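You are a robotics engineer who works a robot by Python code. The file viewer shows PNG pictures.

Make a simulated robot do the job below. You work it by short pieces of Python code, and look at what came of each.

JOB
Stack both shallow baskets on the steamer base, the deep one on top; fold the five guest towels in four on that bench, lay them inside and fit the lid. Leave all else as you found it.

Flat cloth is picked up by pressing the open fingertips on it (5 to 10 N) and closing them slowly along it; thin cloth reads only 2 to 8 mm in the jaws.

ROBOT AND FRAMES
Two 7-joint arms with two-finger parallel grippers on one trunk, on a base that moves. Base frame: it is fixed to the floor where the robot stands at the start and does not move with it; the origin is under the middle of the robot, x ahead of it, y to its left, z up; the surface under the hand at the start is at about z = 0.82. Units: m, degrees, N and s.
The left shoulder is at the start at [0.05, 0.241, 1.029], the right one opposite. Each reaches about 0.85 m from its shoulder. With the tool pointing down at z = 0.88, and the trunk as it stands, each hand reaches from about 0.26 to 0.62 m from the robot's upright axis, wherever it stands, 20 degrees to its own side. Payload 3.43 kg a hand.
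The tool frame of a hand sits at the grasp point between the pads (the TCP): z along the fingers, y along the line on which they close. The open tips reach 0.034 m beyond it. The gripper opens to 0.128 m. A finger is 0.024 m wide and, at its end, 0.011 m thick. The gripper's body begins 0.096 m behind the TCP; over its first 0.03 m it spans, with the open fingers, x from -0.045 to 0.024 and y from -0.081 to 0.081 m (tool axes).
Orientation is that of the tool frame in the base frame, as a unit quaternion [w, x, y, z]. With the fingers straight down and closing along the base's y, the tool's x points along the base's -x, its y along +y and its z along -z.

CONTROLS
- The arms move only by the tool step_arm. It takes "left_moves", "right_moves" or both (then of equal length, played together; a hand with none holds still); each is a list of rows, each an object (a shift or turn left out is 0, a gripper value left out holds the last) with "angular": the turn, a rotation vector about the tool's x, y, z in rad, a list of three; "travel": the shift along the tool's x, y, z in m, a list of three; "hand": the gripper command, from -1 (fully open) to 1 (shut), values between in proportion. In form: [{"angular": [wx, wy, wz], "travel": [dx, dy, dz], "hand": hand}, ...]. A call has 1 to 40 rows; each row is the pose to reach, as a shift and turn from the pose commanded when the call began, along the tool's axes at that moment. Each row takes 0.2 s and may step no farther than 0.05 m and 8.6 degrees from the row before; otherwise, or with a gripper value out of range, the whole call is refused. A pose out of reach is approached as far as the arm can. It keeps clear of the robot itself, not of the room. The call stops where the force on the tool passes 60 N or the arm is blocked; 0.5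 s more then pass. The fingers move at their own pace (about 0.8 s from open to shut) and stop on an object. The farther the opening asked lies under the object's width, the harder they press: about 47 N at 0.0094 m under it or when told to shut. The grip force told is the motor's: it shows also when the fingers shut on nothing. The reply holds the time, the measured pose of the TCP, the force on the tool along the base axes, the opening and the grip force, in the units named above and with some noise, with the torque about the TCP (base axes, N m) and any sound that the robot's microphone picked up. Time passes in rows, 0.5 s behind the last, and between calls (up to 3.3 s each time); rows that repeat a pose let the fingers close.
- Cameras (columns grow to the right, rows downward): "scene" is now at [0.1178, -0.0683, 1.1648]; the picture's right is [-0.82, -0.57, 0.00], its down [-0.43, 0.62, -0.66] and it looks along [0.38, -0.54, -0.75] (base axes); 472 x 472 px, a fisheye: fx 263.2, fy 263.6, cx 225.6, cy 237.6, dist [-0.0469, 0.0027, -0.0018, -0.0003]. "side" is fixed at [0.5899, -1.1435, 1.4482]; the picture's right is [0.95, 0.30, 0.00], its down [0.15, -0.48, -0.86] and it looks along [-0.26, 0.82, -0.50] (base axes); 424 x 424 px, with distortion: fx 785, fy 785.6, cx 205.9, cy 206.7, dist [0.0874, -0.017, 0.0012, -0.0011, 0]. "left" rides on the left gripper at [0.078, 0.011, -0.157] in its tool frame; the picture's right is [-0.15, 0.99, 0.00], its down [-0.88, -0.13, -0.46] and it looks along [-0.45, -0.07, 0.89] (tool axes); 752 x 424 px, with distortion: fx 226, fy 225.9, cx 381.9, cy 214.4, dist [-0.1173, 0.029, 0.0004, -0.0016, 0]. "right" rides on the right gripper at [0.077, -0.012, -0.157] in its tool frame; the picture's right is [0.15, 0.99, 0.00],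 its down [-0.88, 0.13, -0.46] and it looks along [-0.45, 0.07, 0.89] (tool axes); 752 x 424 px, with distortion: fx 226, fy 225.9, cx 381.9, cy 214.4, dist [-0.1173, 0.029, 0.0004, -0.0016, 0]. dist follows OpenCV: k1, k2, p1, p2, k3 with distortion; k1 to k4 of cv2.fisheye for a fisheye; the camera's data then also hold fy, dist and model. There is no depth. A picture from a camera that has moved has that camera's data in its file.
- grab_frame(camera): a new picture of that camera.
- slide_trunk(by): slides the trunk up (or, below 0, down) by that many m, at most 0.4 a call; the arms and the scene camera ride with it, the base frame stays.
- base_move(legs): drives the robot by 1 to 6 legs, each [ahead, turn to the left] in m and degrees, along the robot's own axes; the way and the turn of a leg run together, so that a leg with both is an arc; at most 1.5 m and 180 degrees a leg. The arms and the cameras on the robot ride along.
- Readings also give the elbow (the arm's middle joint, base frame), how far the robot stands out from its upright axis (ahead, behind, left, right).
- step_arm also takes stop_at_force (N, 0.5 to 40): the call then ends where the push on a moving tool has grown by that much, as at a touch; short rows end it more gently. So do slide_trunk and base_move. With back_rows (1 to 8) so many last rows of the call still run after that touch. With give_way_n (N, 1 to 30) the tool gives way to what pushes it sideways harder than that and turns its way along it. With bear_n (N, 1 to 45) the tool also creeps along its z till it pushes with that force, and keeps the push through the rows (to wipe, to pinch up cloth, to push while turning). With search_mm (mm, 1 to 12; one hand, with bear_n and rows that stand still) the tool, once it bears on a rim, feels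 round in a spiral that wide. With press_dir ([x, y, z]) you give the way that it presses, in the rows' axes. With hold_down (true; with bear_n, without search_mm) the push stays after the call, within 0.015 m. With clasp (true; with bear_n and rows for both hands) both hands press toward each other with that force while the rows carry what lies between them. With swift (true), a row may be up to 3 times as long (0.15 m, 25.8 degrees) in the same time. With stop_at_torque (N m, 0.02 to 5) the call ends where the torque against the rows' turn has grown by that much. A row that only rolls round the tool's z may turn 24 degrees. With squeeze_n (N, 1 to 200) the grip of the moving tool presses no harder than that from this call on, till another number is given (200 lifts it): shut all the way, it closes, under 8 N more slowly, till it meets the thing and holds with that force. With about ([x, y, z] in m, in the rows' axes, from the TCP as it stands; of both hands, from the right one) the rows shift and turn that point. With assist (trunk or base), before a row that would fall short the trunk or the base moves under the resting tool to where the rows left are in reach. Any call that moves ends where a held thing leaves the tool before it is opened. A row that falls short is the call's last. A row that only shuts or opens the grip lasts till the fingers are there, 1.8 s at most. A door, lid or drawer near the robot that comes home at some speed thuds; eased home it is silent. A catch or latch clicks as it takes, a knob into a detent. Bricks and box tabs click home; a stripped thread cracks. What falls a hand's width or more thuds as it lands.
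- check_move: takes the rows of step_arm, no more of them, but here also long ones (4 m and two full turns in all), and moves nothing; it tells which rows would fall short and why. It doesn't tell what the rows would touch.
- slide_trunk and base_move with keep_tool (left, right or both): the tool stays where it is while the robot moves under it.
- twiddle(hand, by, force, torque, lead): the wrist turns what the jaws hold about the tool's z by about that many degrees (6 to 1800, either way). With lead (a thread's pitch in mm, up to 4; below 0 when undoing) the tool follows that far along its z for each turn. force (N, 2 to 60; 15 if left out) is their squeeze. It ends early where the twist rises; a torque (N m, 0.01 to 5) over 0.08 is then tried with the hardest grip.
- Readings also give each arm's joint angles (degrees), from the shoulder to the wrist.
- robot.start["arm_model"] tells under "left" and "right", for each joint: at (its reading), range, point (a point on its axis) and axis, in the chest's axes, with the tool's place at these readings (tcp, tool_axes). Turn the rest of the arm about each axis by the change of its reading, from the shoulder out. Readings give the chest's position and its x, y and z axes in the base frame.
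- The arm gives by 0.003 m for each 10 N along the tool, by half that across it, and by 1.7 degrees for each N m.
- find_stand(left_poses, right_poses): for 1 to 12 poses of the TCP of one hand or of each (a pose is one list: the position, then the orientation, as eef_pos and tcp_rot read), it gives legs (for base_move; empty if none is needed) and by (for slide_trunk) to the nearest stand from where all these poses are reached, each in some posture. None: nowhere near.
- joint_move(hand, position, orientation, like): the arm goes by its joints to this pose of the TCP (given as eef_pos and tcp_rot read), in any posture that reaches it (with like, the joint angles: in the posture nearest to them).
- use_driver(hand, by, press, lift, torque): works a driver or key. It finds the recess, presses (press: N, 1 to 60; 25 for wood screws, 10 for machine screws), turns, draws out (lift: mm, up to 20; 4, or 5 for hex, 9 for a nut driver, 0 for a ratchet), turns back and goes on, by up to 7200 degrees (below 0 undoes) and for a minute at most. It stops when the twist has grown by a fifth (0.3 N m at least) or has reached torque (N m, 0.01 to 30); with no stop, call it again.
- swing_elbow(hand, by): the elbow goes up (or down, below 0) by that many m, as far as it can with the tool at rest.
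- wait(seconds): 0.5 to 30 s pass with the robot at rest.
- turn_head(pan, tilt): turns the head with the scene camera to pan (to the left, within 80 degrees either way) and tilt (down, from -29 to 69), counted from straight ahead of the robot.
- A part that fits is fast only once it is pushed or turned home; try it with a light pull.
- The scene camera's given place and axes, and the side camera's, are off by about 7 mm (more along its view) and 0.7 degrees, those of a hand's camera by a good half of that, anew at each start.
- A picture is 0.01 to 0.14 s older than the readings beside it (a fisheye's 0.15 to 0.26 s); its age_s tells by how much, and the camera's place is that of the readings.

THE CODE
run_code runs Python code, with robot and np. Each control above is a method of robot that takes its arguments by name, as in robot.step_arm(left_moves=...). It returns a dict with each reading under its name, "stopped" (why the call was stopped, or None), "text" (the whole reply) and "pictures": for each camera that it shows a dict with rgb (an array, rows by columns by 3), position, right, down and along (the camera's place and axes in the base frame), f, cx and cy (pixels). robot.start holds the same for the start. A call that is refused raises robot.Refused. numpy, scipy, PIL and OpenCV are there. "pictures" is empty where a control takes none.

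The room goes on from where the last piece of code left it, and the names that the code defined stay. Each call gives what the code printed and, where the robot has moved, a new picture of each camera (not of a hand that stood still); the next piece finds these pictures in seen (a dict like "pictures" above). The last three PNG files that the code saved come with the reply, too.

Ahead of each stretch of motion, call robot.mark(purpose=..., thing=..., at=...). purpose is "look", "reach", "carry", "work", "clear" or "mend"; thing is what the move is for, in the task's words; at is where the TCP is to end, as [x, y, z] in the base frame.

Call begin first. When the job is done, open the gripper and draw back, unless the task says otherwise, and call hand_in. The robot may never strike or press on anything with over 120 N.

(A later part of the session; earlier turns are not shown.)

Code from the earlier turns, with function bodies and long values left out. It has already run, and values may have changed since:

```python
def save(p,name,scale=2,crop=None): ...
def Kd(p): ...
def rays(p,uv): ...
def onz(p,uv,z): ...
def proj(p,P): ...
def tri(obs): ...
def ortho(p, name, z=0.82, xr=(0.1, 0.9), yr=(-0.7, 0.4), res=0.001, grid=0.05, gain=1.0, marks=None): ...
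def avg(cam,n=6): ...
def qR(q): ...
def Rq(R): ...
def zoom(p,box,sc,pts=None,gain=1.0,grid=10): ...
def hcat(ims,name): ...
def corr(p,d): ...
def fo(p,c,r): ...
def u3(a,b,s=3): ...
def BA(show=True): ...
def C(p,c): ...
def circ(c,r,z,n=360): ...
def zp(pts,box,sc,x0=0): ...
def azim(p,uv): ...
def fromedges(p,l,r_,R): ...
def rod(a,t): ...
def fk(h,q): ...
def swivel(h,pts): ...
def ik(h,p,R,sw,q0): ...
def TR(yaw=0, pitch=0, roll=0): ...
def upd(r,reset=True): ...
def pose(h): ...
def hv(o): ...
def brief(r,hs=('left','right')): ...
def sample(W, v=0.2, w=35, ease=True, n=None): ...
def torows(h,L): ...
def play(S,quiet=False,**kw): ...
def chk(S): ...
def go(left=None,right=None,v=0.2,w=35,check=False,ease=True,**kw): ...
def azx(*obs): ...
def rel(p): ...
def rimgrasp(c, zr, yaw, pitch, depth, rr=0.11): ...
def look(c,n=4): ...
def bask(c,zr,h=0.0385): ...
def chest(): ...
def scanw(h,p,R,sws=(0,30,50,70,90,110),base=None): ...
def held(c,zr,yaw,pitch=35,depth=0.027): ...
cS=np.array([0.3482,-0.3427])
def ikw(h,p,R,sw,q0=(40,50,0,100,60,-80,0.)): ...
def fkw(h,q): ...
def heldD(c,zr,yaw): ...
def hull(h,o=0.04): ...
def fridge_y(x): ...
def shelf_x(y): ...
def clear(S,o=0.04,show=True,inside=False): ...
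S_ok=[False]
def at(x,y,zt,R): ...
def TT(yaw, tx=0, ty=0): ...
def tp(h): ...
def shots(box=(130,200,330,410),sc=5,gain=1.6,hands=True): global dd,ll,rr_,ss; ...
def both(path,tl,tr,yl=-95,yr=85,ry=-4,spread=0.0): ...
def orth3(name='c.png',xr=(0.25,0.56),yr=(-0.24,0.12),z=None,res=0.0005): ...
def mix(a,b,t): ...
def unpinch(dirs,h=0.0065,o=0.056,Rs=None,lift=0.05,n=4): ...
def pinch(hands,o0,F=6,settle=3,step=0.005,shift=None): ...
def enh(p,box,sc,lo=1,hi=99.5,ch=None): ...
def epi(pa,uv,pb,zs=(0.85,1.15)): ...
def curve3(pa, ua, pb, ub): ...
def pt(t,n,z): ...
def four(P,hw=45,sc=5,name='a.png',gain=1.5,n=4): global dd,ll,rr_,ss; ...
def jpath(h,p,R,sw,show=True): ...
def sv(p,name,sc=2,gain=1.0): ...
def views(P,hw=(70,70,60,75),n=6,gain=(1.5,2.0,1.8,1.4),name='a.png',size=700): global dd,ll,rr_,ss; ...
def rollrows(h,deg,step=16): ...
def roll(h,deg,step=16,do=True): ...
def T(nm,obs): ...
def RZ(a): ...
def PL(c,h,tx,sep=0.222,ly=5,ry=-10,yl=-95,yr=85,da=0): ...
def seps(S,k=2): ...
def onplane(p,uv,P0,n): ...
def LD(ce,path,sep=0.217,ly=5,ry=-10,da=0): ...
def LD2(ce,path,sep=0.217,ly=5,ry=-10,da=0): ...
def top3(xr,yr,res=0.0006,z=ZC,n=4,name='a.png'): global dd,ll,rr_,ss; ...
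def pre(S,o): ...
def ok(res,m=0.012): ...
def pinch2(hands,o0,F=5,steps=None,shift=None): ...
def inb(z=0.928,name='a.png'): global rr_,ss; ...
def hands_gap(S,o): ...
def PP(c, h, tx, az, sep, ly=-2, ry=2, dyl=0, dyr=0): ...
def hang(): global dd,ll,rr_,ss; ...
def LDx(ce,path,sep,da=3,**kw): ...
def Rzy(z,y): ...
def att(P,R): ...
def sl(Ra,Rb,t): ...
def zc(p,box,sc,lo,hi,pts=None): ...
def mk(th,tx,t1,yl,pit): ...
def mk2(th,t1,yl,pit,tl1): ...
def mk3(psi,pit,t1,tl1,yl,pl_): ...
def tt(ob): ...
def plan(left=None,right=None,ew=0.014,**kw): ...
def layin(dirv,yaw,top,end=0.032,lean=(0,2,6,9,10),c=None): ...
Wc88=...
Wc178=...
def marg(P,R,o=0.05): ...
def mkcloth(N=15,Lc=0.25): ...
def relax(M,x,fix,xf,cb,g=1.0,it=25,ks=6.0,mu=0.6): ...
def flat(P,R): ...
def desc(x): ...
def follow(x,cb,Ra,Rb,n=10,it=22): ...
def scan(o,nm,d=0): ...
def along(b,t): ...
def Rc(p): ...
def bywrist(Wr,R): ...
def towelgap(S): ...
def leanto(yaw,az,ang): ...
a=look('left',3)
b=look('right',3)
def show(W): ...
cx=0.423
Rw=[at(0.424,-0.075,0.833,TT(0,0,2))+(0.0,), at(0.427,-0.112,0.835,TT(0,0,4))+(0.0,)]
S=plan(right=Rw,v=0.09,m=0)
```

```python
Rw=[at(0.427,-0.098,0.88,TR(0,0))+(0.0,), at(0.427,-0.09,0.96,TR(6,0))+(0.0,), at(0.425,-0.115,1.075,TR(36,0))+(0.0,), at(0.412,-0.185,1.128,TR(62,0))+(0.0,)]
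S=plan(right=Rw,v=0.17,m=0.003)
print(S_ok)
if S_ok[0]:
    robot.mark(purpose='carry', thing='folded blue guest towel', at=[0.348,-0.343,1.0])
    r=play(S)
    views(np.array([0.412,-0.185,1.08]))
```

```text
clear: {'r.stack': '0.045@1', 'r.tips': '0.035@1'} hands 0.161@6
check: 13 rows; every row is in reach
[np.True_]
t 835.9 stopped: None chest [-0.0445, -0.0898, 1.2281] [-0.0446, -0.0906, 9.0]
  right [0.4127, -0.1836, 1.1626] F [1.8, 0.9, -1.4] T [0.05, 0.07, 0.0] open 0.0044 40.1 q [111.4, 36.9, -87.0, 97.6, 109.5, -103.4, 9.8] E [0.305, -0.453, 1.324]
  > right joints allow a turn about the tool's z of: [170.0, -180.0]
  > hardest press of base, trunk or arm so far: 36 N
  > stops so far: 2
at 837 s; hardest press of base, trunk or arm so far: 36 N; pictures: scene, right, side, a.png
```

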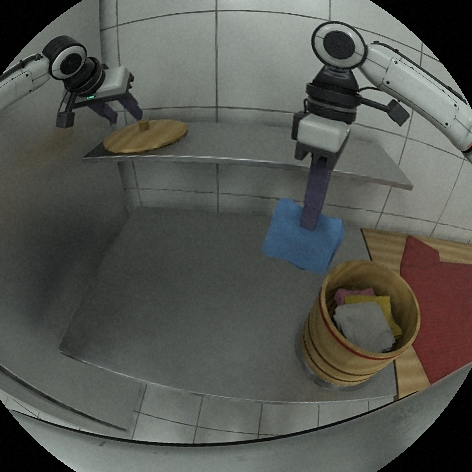

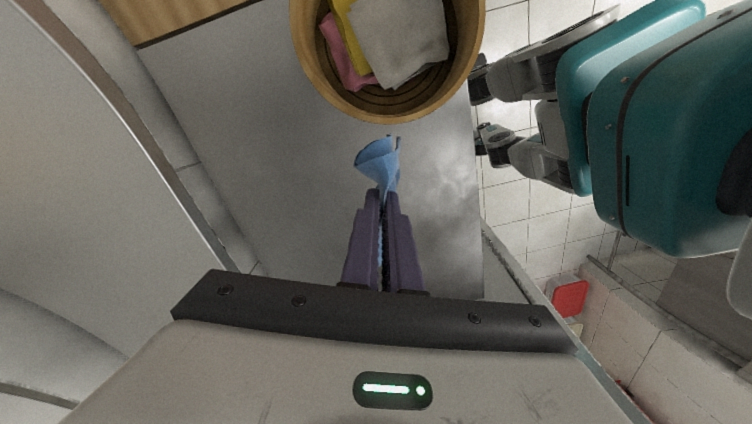

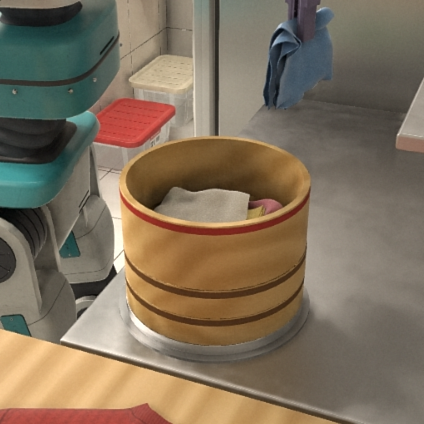

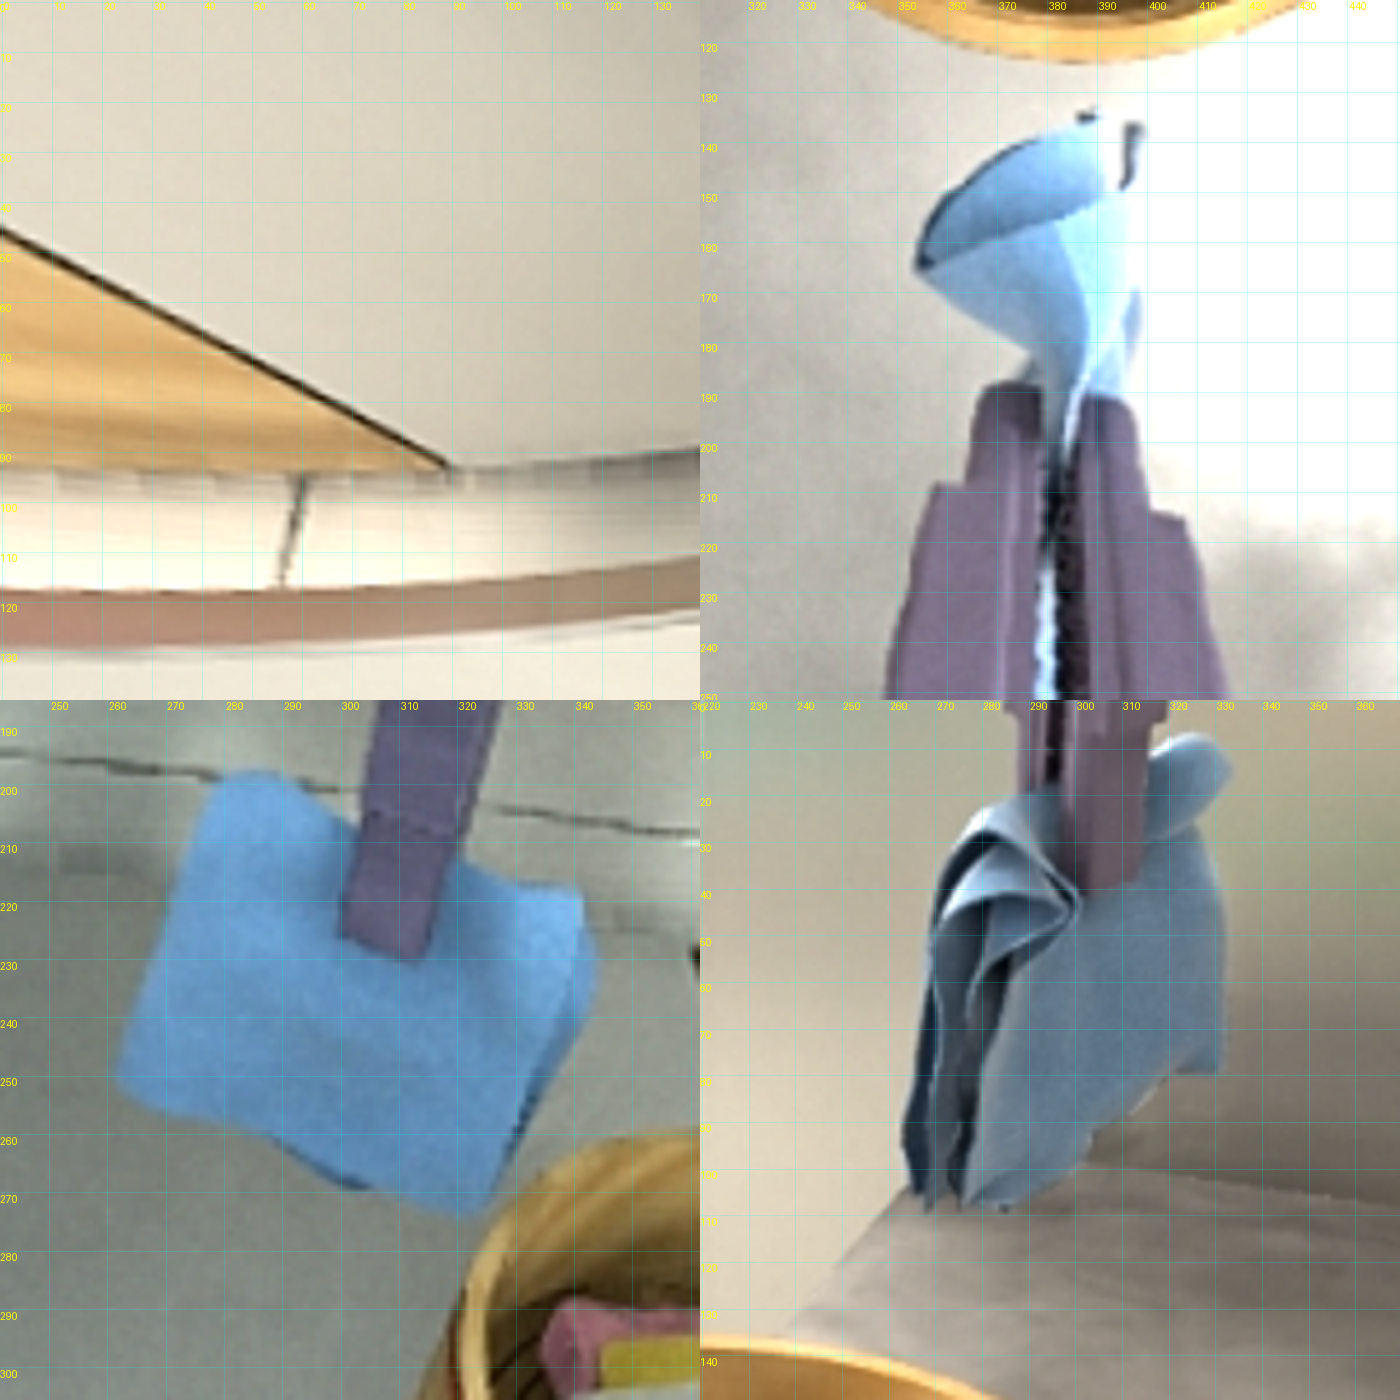

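```python
Wl=layin((1,0),88,0.958,end=0.023)
Rw=[at(0.375,-0.27,1.13,TR(78,0))+(0.0,), at(0.315,-0.335,1.118,TR(88,0))+(0.0,)]+[w[:2]+(0.0,) for w in Wl]
S=plan(right=Rw,v=[0.17,0.15,0.13,0.13,0.13,0.13,0.13],inside=True,m=0.005)
print(S_ok)
if S_ok[0]:
    robot.mark(purpose='carry', thing='folded blue guest towel into the deep basket', at=list(np.round(Rw[-1][0],3)))
    r=play(S)
    inb(0.962)
```

```text
clear: {'r.stack': '0.056@10'} hands 0.266@1
check: 15 rows; every row is in reach
[np.True_]
t 840.7 stopped: None chest [-0.0446, -0.0898, 1.2283] [-0.0446, -0.0906, 9.0]
  right [0.3781, -0.3418, 1.0099] F [1.1, 1.7, -0.2] T [-0.25, -0.3, 0.11] open 0.0041 40.2 q [94.6, 65.5, -92.9, 110.9, 100.0, -96.8, -33.7] E [0.226, -0.57, 1.239]
  > right joints allow a turn about the tool's z of: [200.0, -130.0]
  > hardest press of base, trunk or arm so far: 36 N
  > stops so far: 2
at 841 s; hardest press of base, trunk or arm so far: 36 N; pictures: scene, right, side, a.png
```

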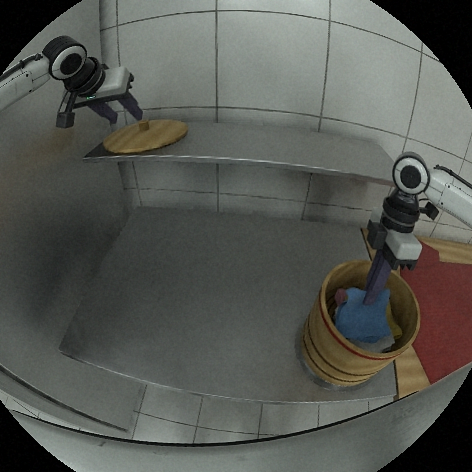

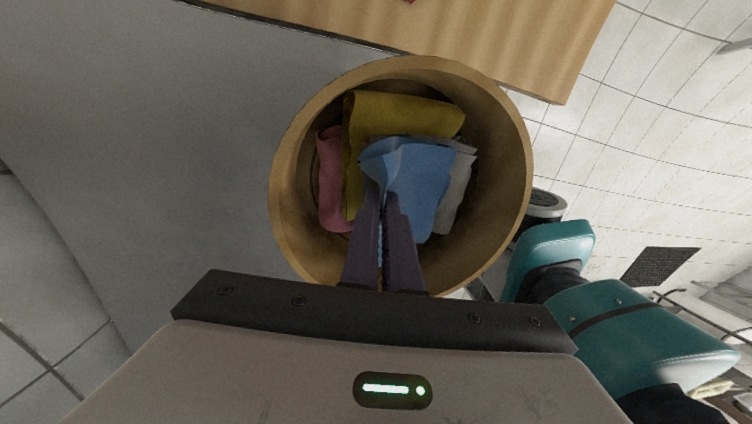

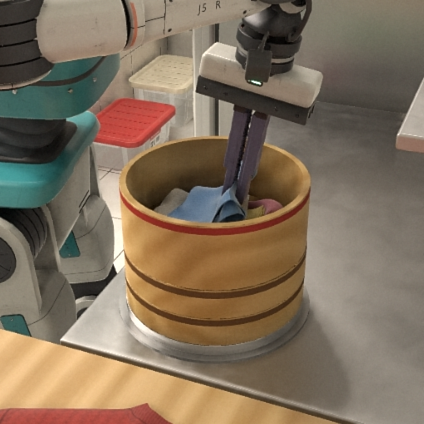

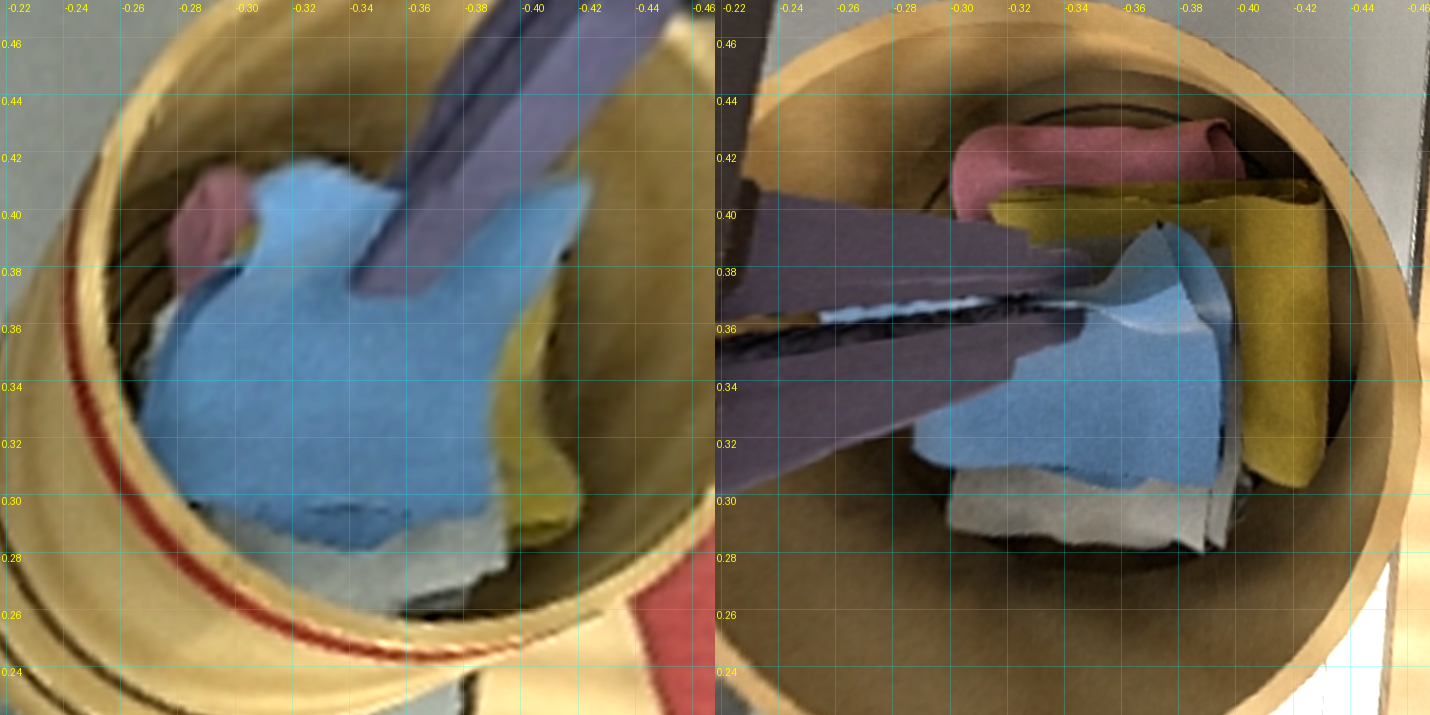

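```python
t=tp('right'); print(t)
Rw=[at(0.380,-0.343,0.982,TR(88,0))+(0.046,), at(0.382,-0.346,1.06,TR(88,0))+(0.046,)]
S=plan(right=Rw,v=0.11,pre_o=0.04,inside=True,m=0.003)
print(S_ok)
if S_ok[0]:
    robot.mark(purpose='clear', thing='folded blue guest towel', at=list(np.round(Rw[-1][0],3)))
    r=play(S)
    inb(0.968)
    dd=look('side',8)
    hcat([zc(dd,(110,125,320,245),6,20,220)],'b.png')
```

```text
[ 0.37219924 -0.34213077  0.97641759]
clear: {'r.stack': '0.034@2'} hands 0.407@1
check: 7 rows; every row is in reach
[np.True_]
  ! right off by 0.0032 0.6
t 843.5 stopped: None chest [-0.0445, -0.0898, 1.2276] [-0.0446, -0.0906, 9.0]
  right [0.3836, -0.3438, 1.0957] F [1.1, 0.4, -1.3] T [0.04, -0.09, 0.15] open 0.0462 0.1 q [105.8, 67.9, -88.3, 115.5, 102.4, -102.6, -30.5] E [0.211, -0.578, 1.265]
  > right joints allow a turn about the tool's z of: [200.0, -140.0]
  > hardest press of base, trunk or arm so far: 36 N
  > stops so far: 2
at 844 s; hardest press of base, trunk or arm so far: 36 N; pictures: scene, right, side, a.png, b.png
```

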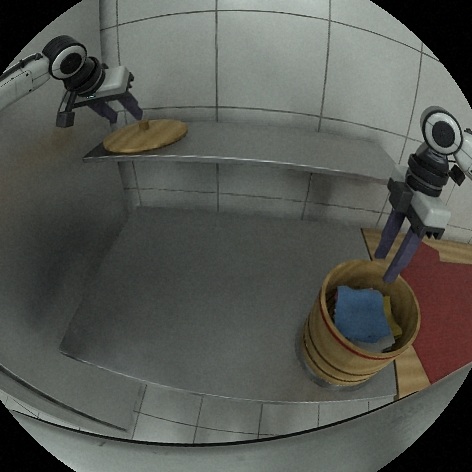

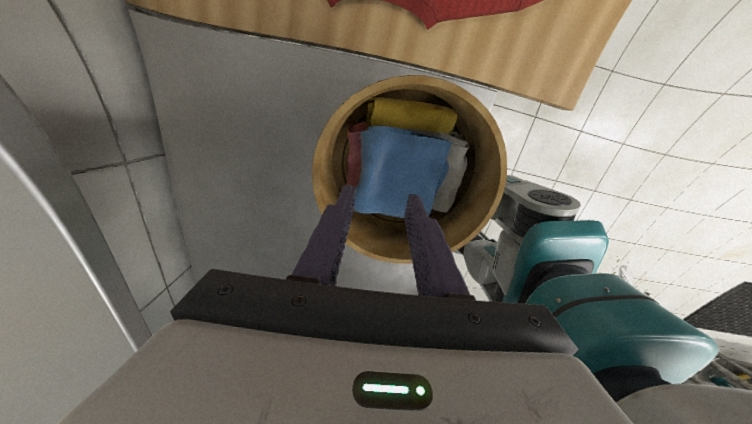

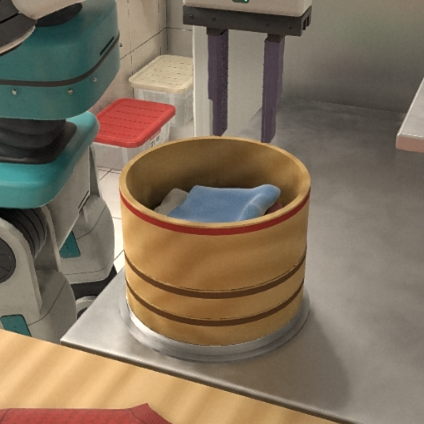

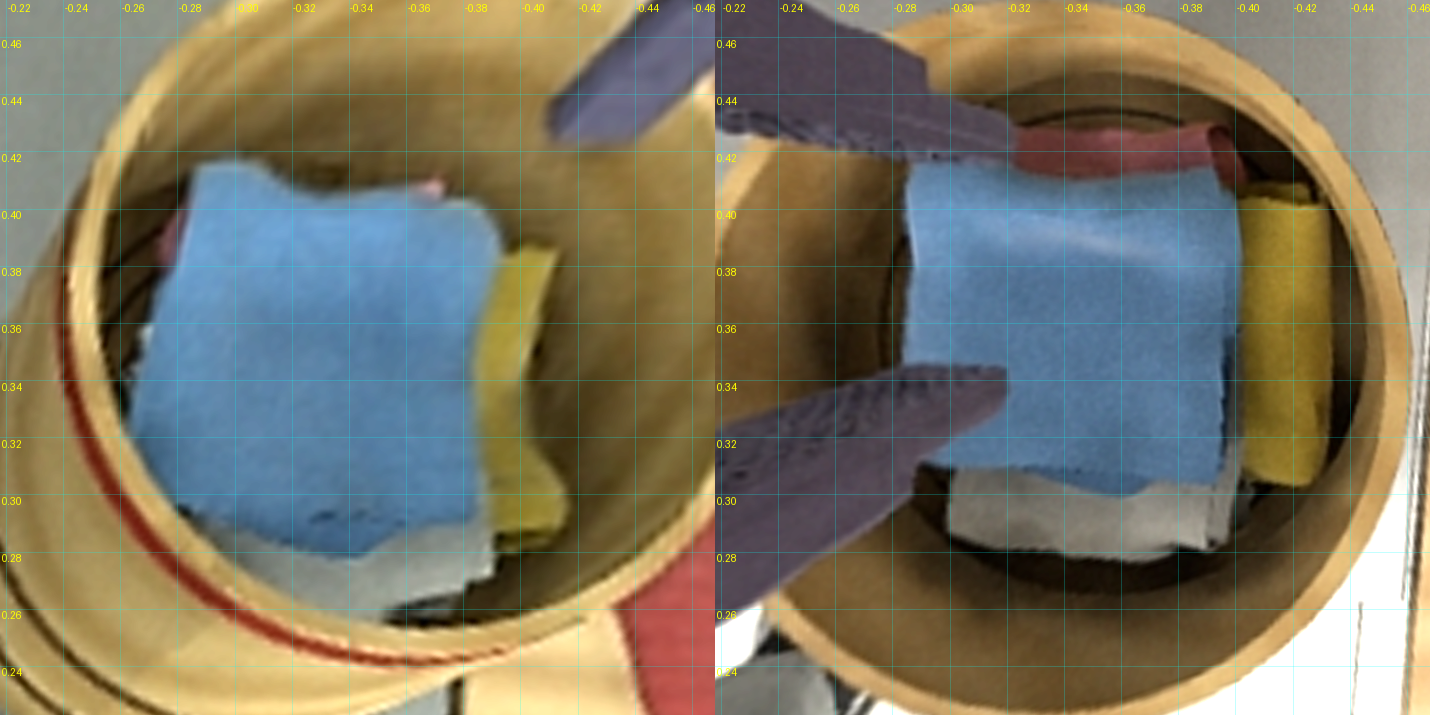

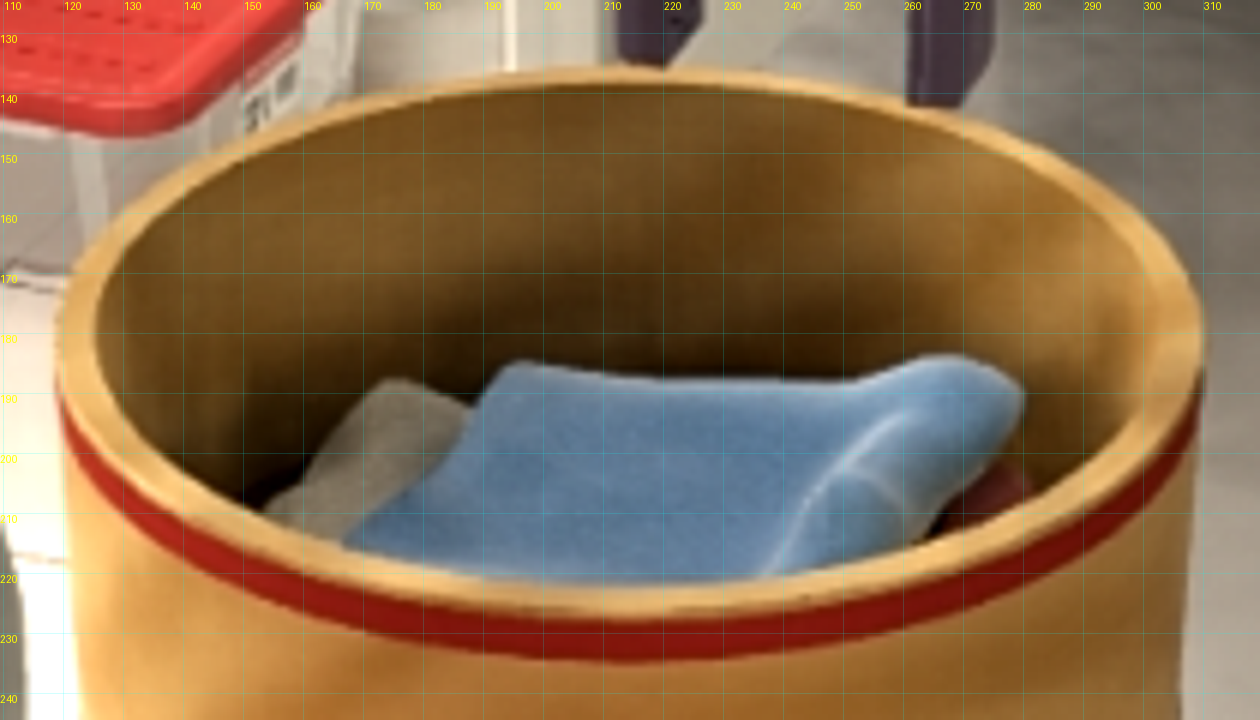

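```python
rrRim=look('right',8); llLid=look('left',8); ss=look('scene',8); dd=look('side',8)
th=np.linspace(0,2*np.pi,25)[:-1]
def circ(c,r,z): return np.c_[c[0]+r*np.cos(th),c[1]+r*np.sin(th),np.full(len(th),z)]
a=zc(rrRim,(300,62,520,272),5,10,200,pts=np.r_[circ(cS,0.115,1.0),circ(cS,0.105,1.0)])
hcat([a],'a.png')
b=zc(llLid,(280,85,480,200),8,20,220,pts=np.r_[circ((0.732,0.180),0.116,1.165),circ((0.732,0.180),0.013,1.197)[::3]])
hcat([b],'b.png')
T('blue crease top',[(dd,(266,184)),(ss,(341,287))])
print(onz(rrRim,(362,205),0.975))
```

```text
Traceback (most recent call last):
  File "code379", line 4, in <module>
    a=zc(rrRim,(300,62,520,272),5,10,200,pts=np.r_[circ(cS,0.115,1.0),circ(cS,0.105,1.0)])
  File "code215", line 5, in zc
    return zoom(q,box,sc,pts=pts,gain=1.0)
  File "code4", line 17, in zoom
    for i,(u,v) in enumerate(pts):
          ^^^^^
ValueError: too many values to unpack (expected 2)
at 844 s; hardest press of base, trunk or arm so far: 36 N; pictures: none, as the robot has not moved
```

```python
a=zc(rrRim,(300,62,520,272),5,10,200,pts=proj(rrRim,np.r_[circ(cS,0.115,1.0),circ(cS,0.105,1.0)]))
hcat([a],'a.png')
b=zc(llLid,(280,85,480,200),8,20,220,pts=proj(llLid,np.r_[circ((0.732,0.180),0.116,1.165),circ((0.732,0.180),0.013,1.197)[::6]]))
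hcat([b],'b.png')
T('blue crease top',[(dd,(266,184)),(ss,(341,287))])
```

```text
blue crease top [ 0.4043 -0.292   0.9741] [0.003 0.003] | ll [-455629.8 -236464.5] rr [362.1 209.5] ss [341.6 288.3] dd [268.2 182.9]
at 844 s; hardest press of base, trunk or arm so far: 36 N; pictures: a.png, b.png
```

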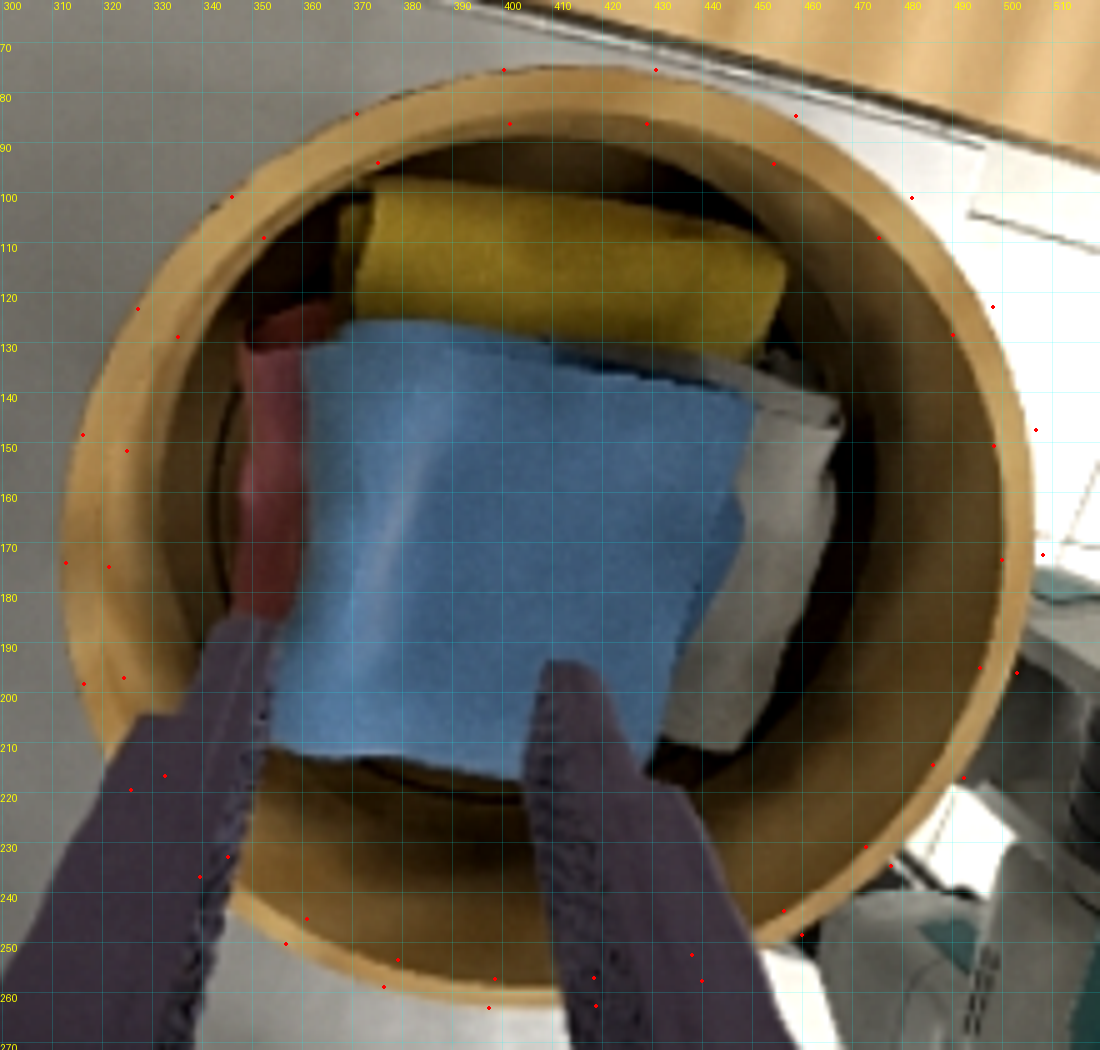

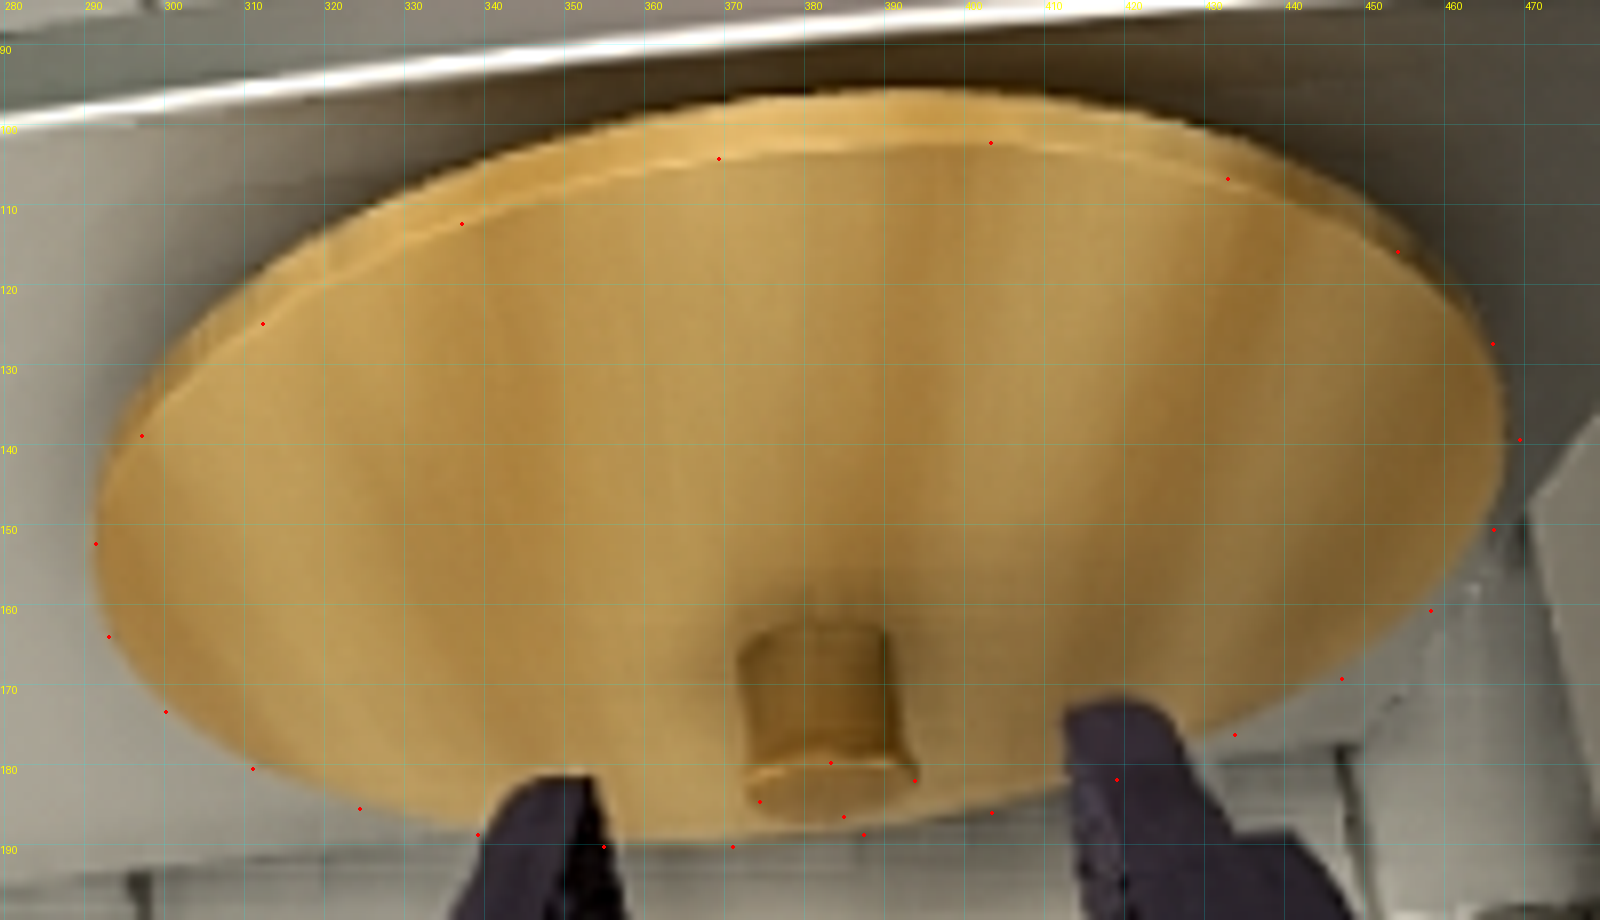

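```python
for uv in [(393,95.5),(396,102.3)]:
    print(onplane(llLid,uv,np.array([0.732-0.116,0,0]),np.array([1.,0,0])).round(4))
RL=TR(0,57)
Lw=[at(0.695,0.1805,1.212,TR(0,55))+(0.052,), at(0.739,0.1797,1.190,RL)+(0.052,)]
Rw=[at(0.335,-0.43,1.10,TR(70,0))+(0.05,), at(0.235,-0.575,1.10,TR(35,0))+(0.06,)]
S=plan(left=Lw,right=Rw,v=0.17)
print(S_ok)
```

```text
[[0.616  0.2017 1.1593]]
[[0.616  0.2033 1.167 ]]
clear: {'l.shelf': '0.033@10', 'l.elbowworst': '0.024@1'} hands 0.428@1
check: 10 rows; every row is in reach
[np.True_]
at 844 s; hardest press of base, trunk or arm so far: 36 N; pictures: scene, side
```

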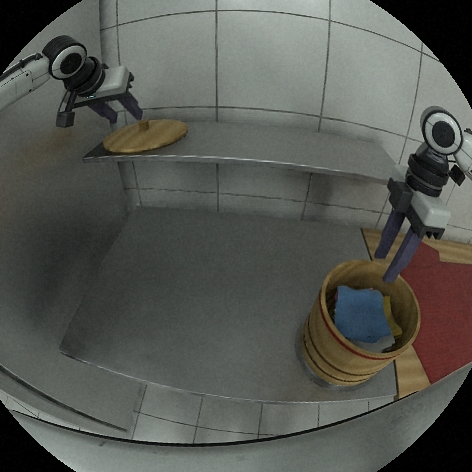

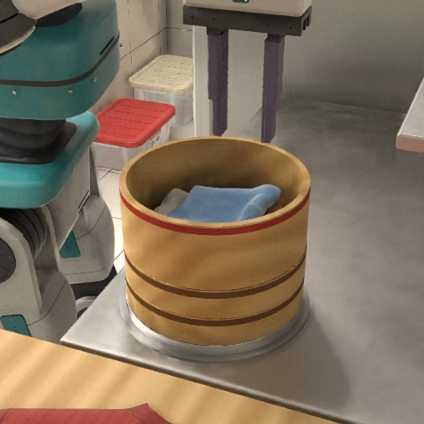

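```python
from PIL import Image
Image.fromarray(robot.start['pictures']['scene']['rgb']).resize((944,944)).save('a.png')
Image.fromarray(np.clip(rrRim['rgb'].astype(float),0,255).astype('uint8')).resize((1504,848)).save('b.png')
```

```text
at 844 s; hardest press of base, trunk or arm so far: 36 N; pictures: a.png, b.png
```

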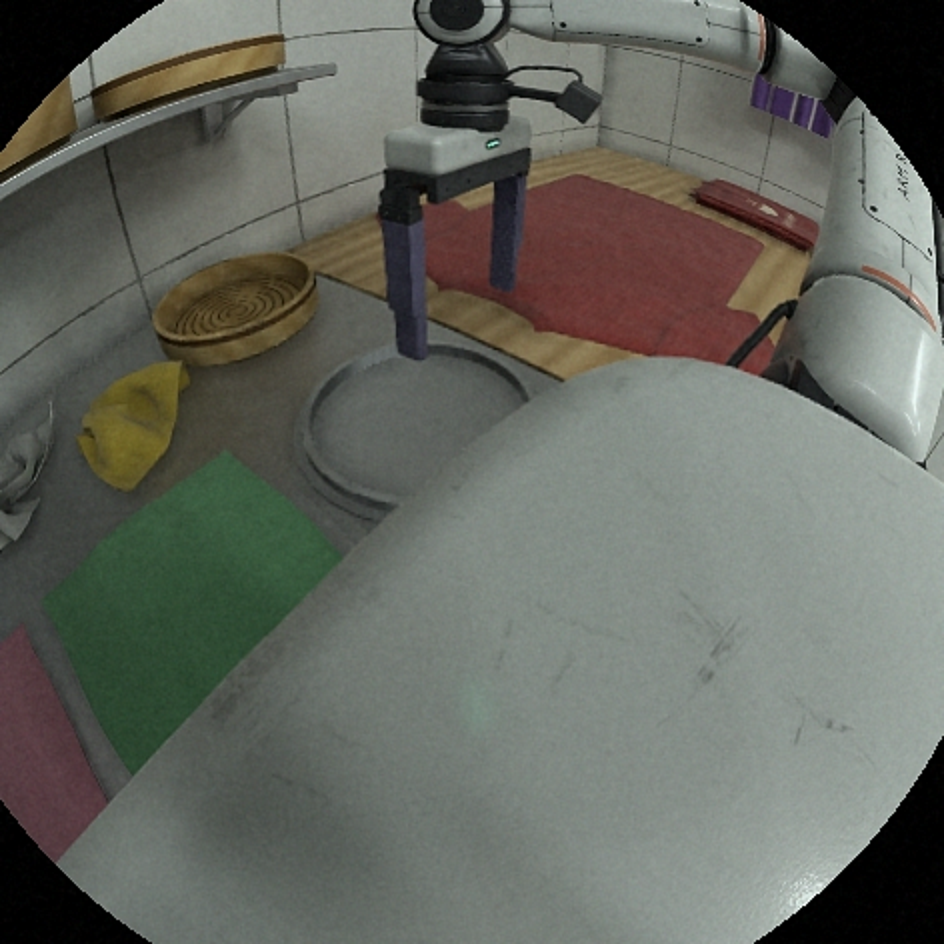

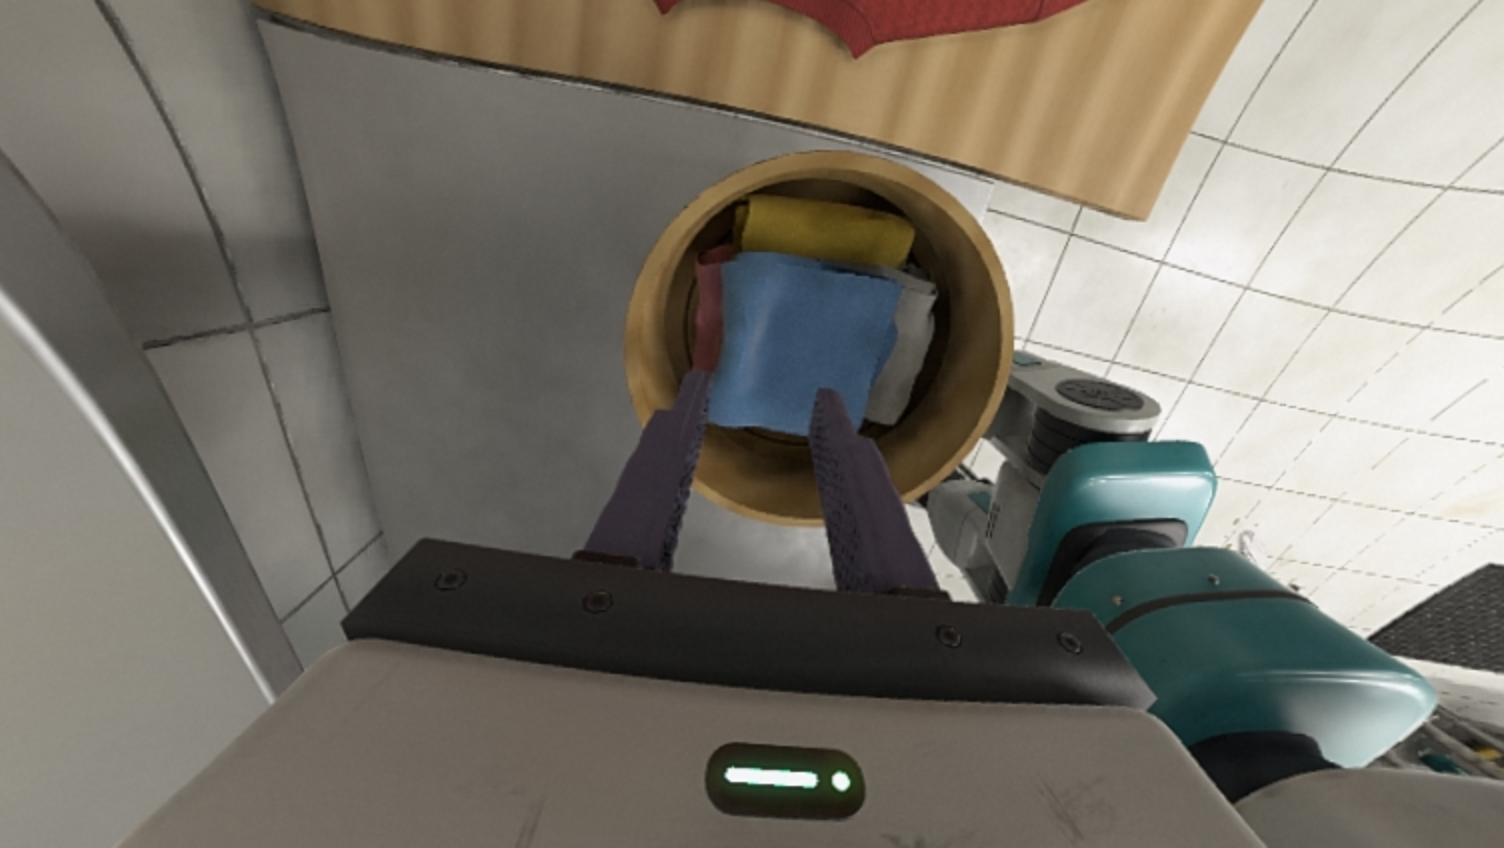

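```python
robot.mark(purpose='reach', thing='lid: its knob', at=list(np.round(Lw[-1][0],3)))
r=play(S)
ll=look('left',6); ss=look('scene',6)
K0=np.array([0.732,0.180])
hcat([zc(ll,(330,140,440,240),8,20,220,pts=proj(ll,np.r_[circ(K0,0.0135,1.197)[::3],circ(K0,0.013,1.175)[::3]])), zc(ss,(110,95,190,165),11,20,200)],'a.png')
print(tp('left'))
```

```text
t 846.3 stopped: None chest [-0.0446, -0.0897, 1.2283] [-0.0446, -0.0906, 9.0]
  left [0.7109, 0.1797, 1.2079] F [-0.8, 2.0, -1.0] T [-0.21, -0.15, -0.31] open 0.052 0.1 q [107.6, 21.4, -103.5, 57.2, 75.2, -43.6, 39.0] E [0.235, 0.292, 1.313]
  right [0.2347, -0.5755, 1.1335] F [0.3, 2.2, -0.8] T [-0.3, -0.11, -0.08] open 0.0603 0.1 q [74.7, 119.8, -53.2, 117.6, 108.3, -106.8, -23.6] E [-0.049, -0.614, 1.277]
  > left joints allow a turn about the tool's z of: [210.0, -140.0]
  > right joints allow a turn about the tool's z of: [210.0, -150.0]
  > hardest press of base, trunk or arm so far: 36 N
  > stops so far: 2
[0.73948884 0.17984649 1.18949737]
at 846 s; hardest press of base, trunk or arm so far: 36 N; pictures: scene, right, left, side, a.png
```

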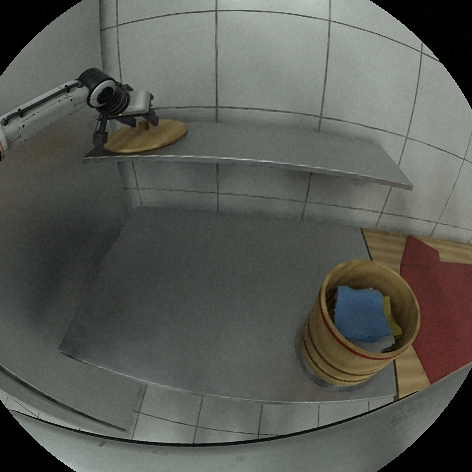

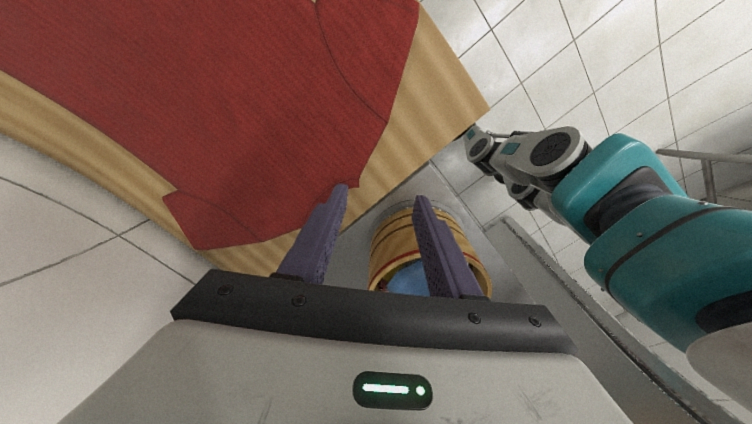

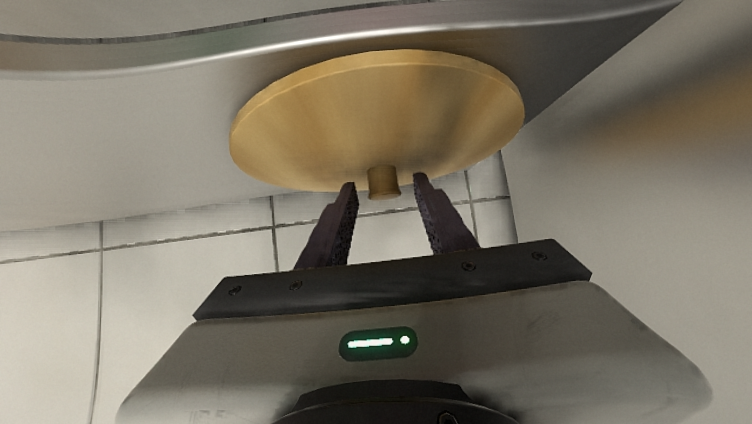

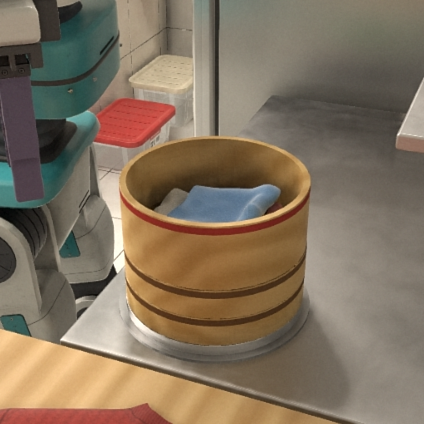

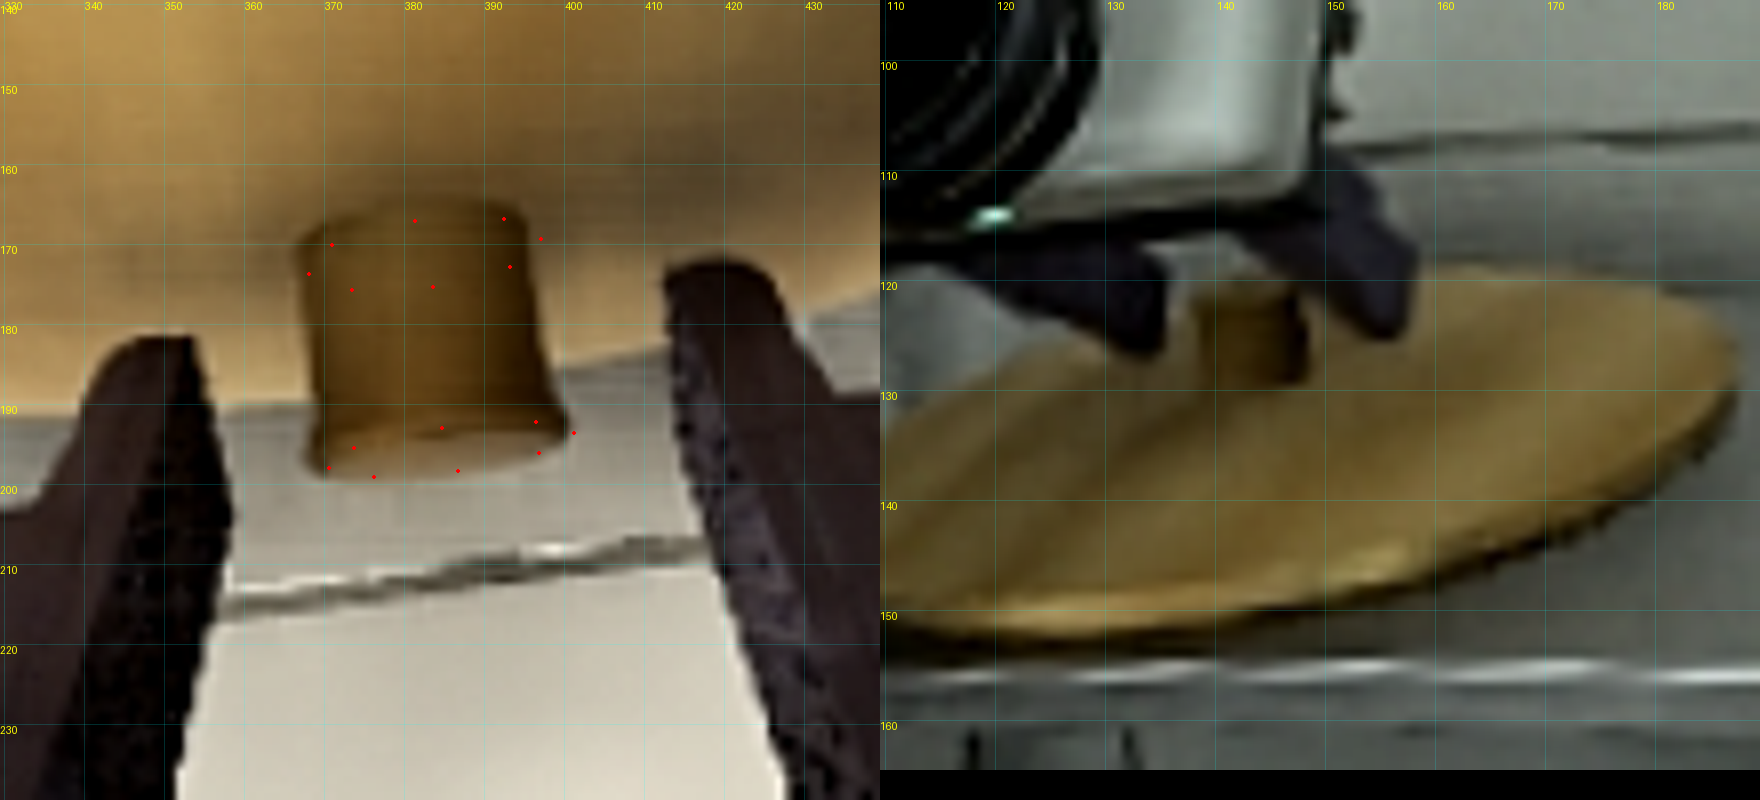

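```python
llKnob=ll
T('knob top',[(llLid,(383.6,183.2)),(llKnob,(384,196.4))])
T('knob top near edge',[(llLid,(383,179.7)),(llKnob,(384,193.3))])
hcat([zc(llKnob,(220,40,535,205),6,20,230,pts=proj(llKnob,np.r_[circ(K0,0.116,1.166),circ(K0,0.116,1.158)]))],'a.png')
```

```text
knob top [0.7281 0.179  1.198 ] [0.0005 0.0005] | ll [384.5 196.3] rr [ 52.3 604.2] ss [142.7 120.2] dd [563.8 -69. ]
knob top near edge [0.7168 0.1796 1.1975] [0.0001 0.0001] | ll [384.2 193.3] rr [ 68.  597.4] ss [141.  121.7] dd [555.2 -69. ]
at 846 s; hardest press of base, trunk or arm so far: 36 N; pictures: a.png
```

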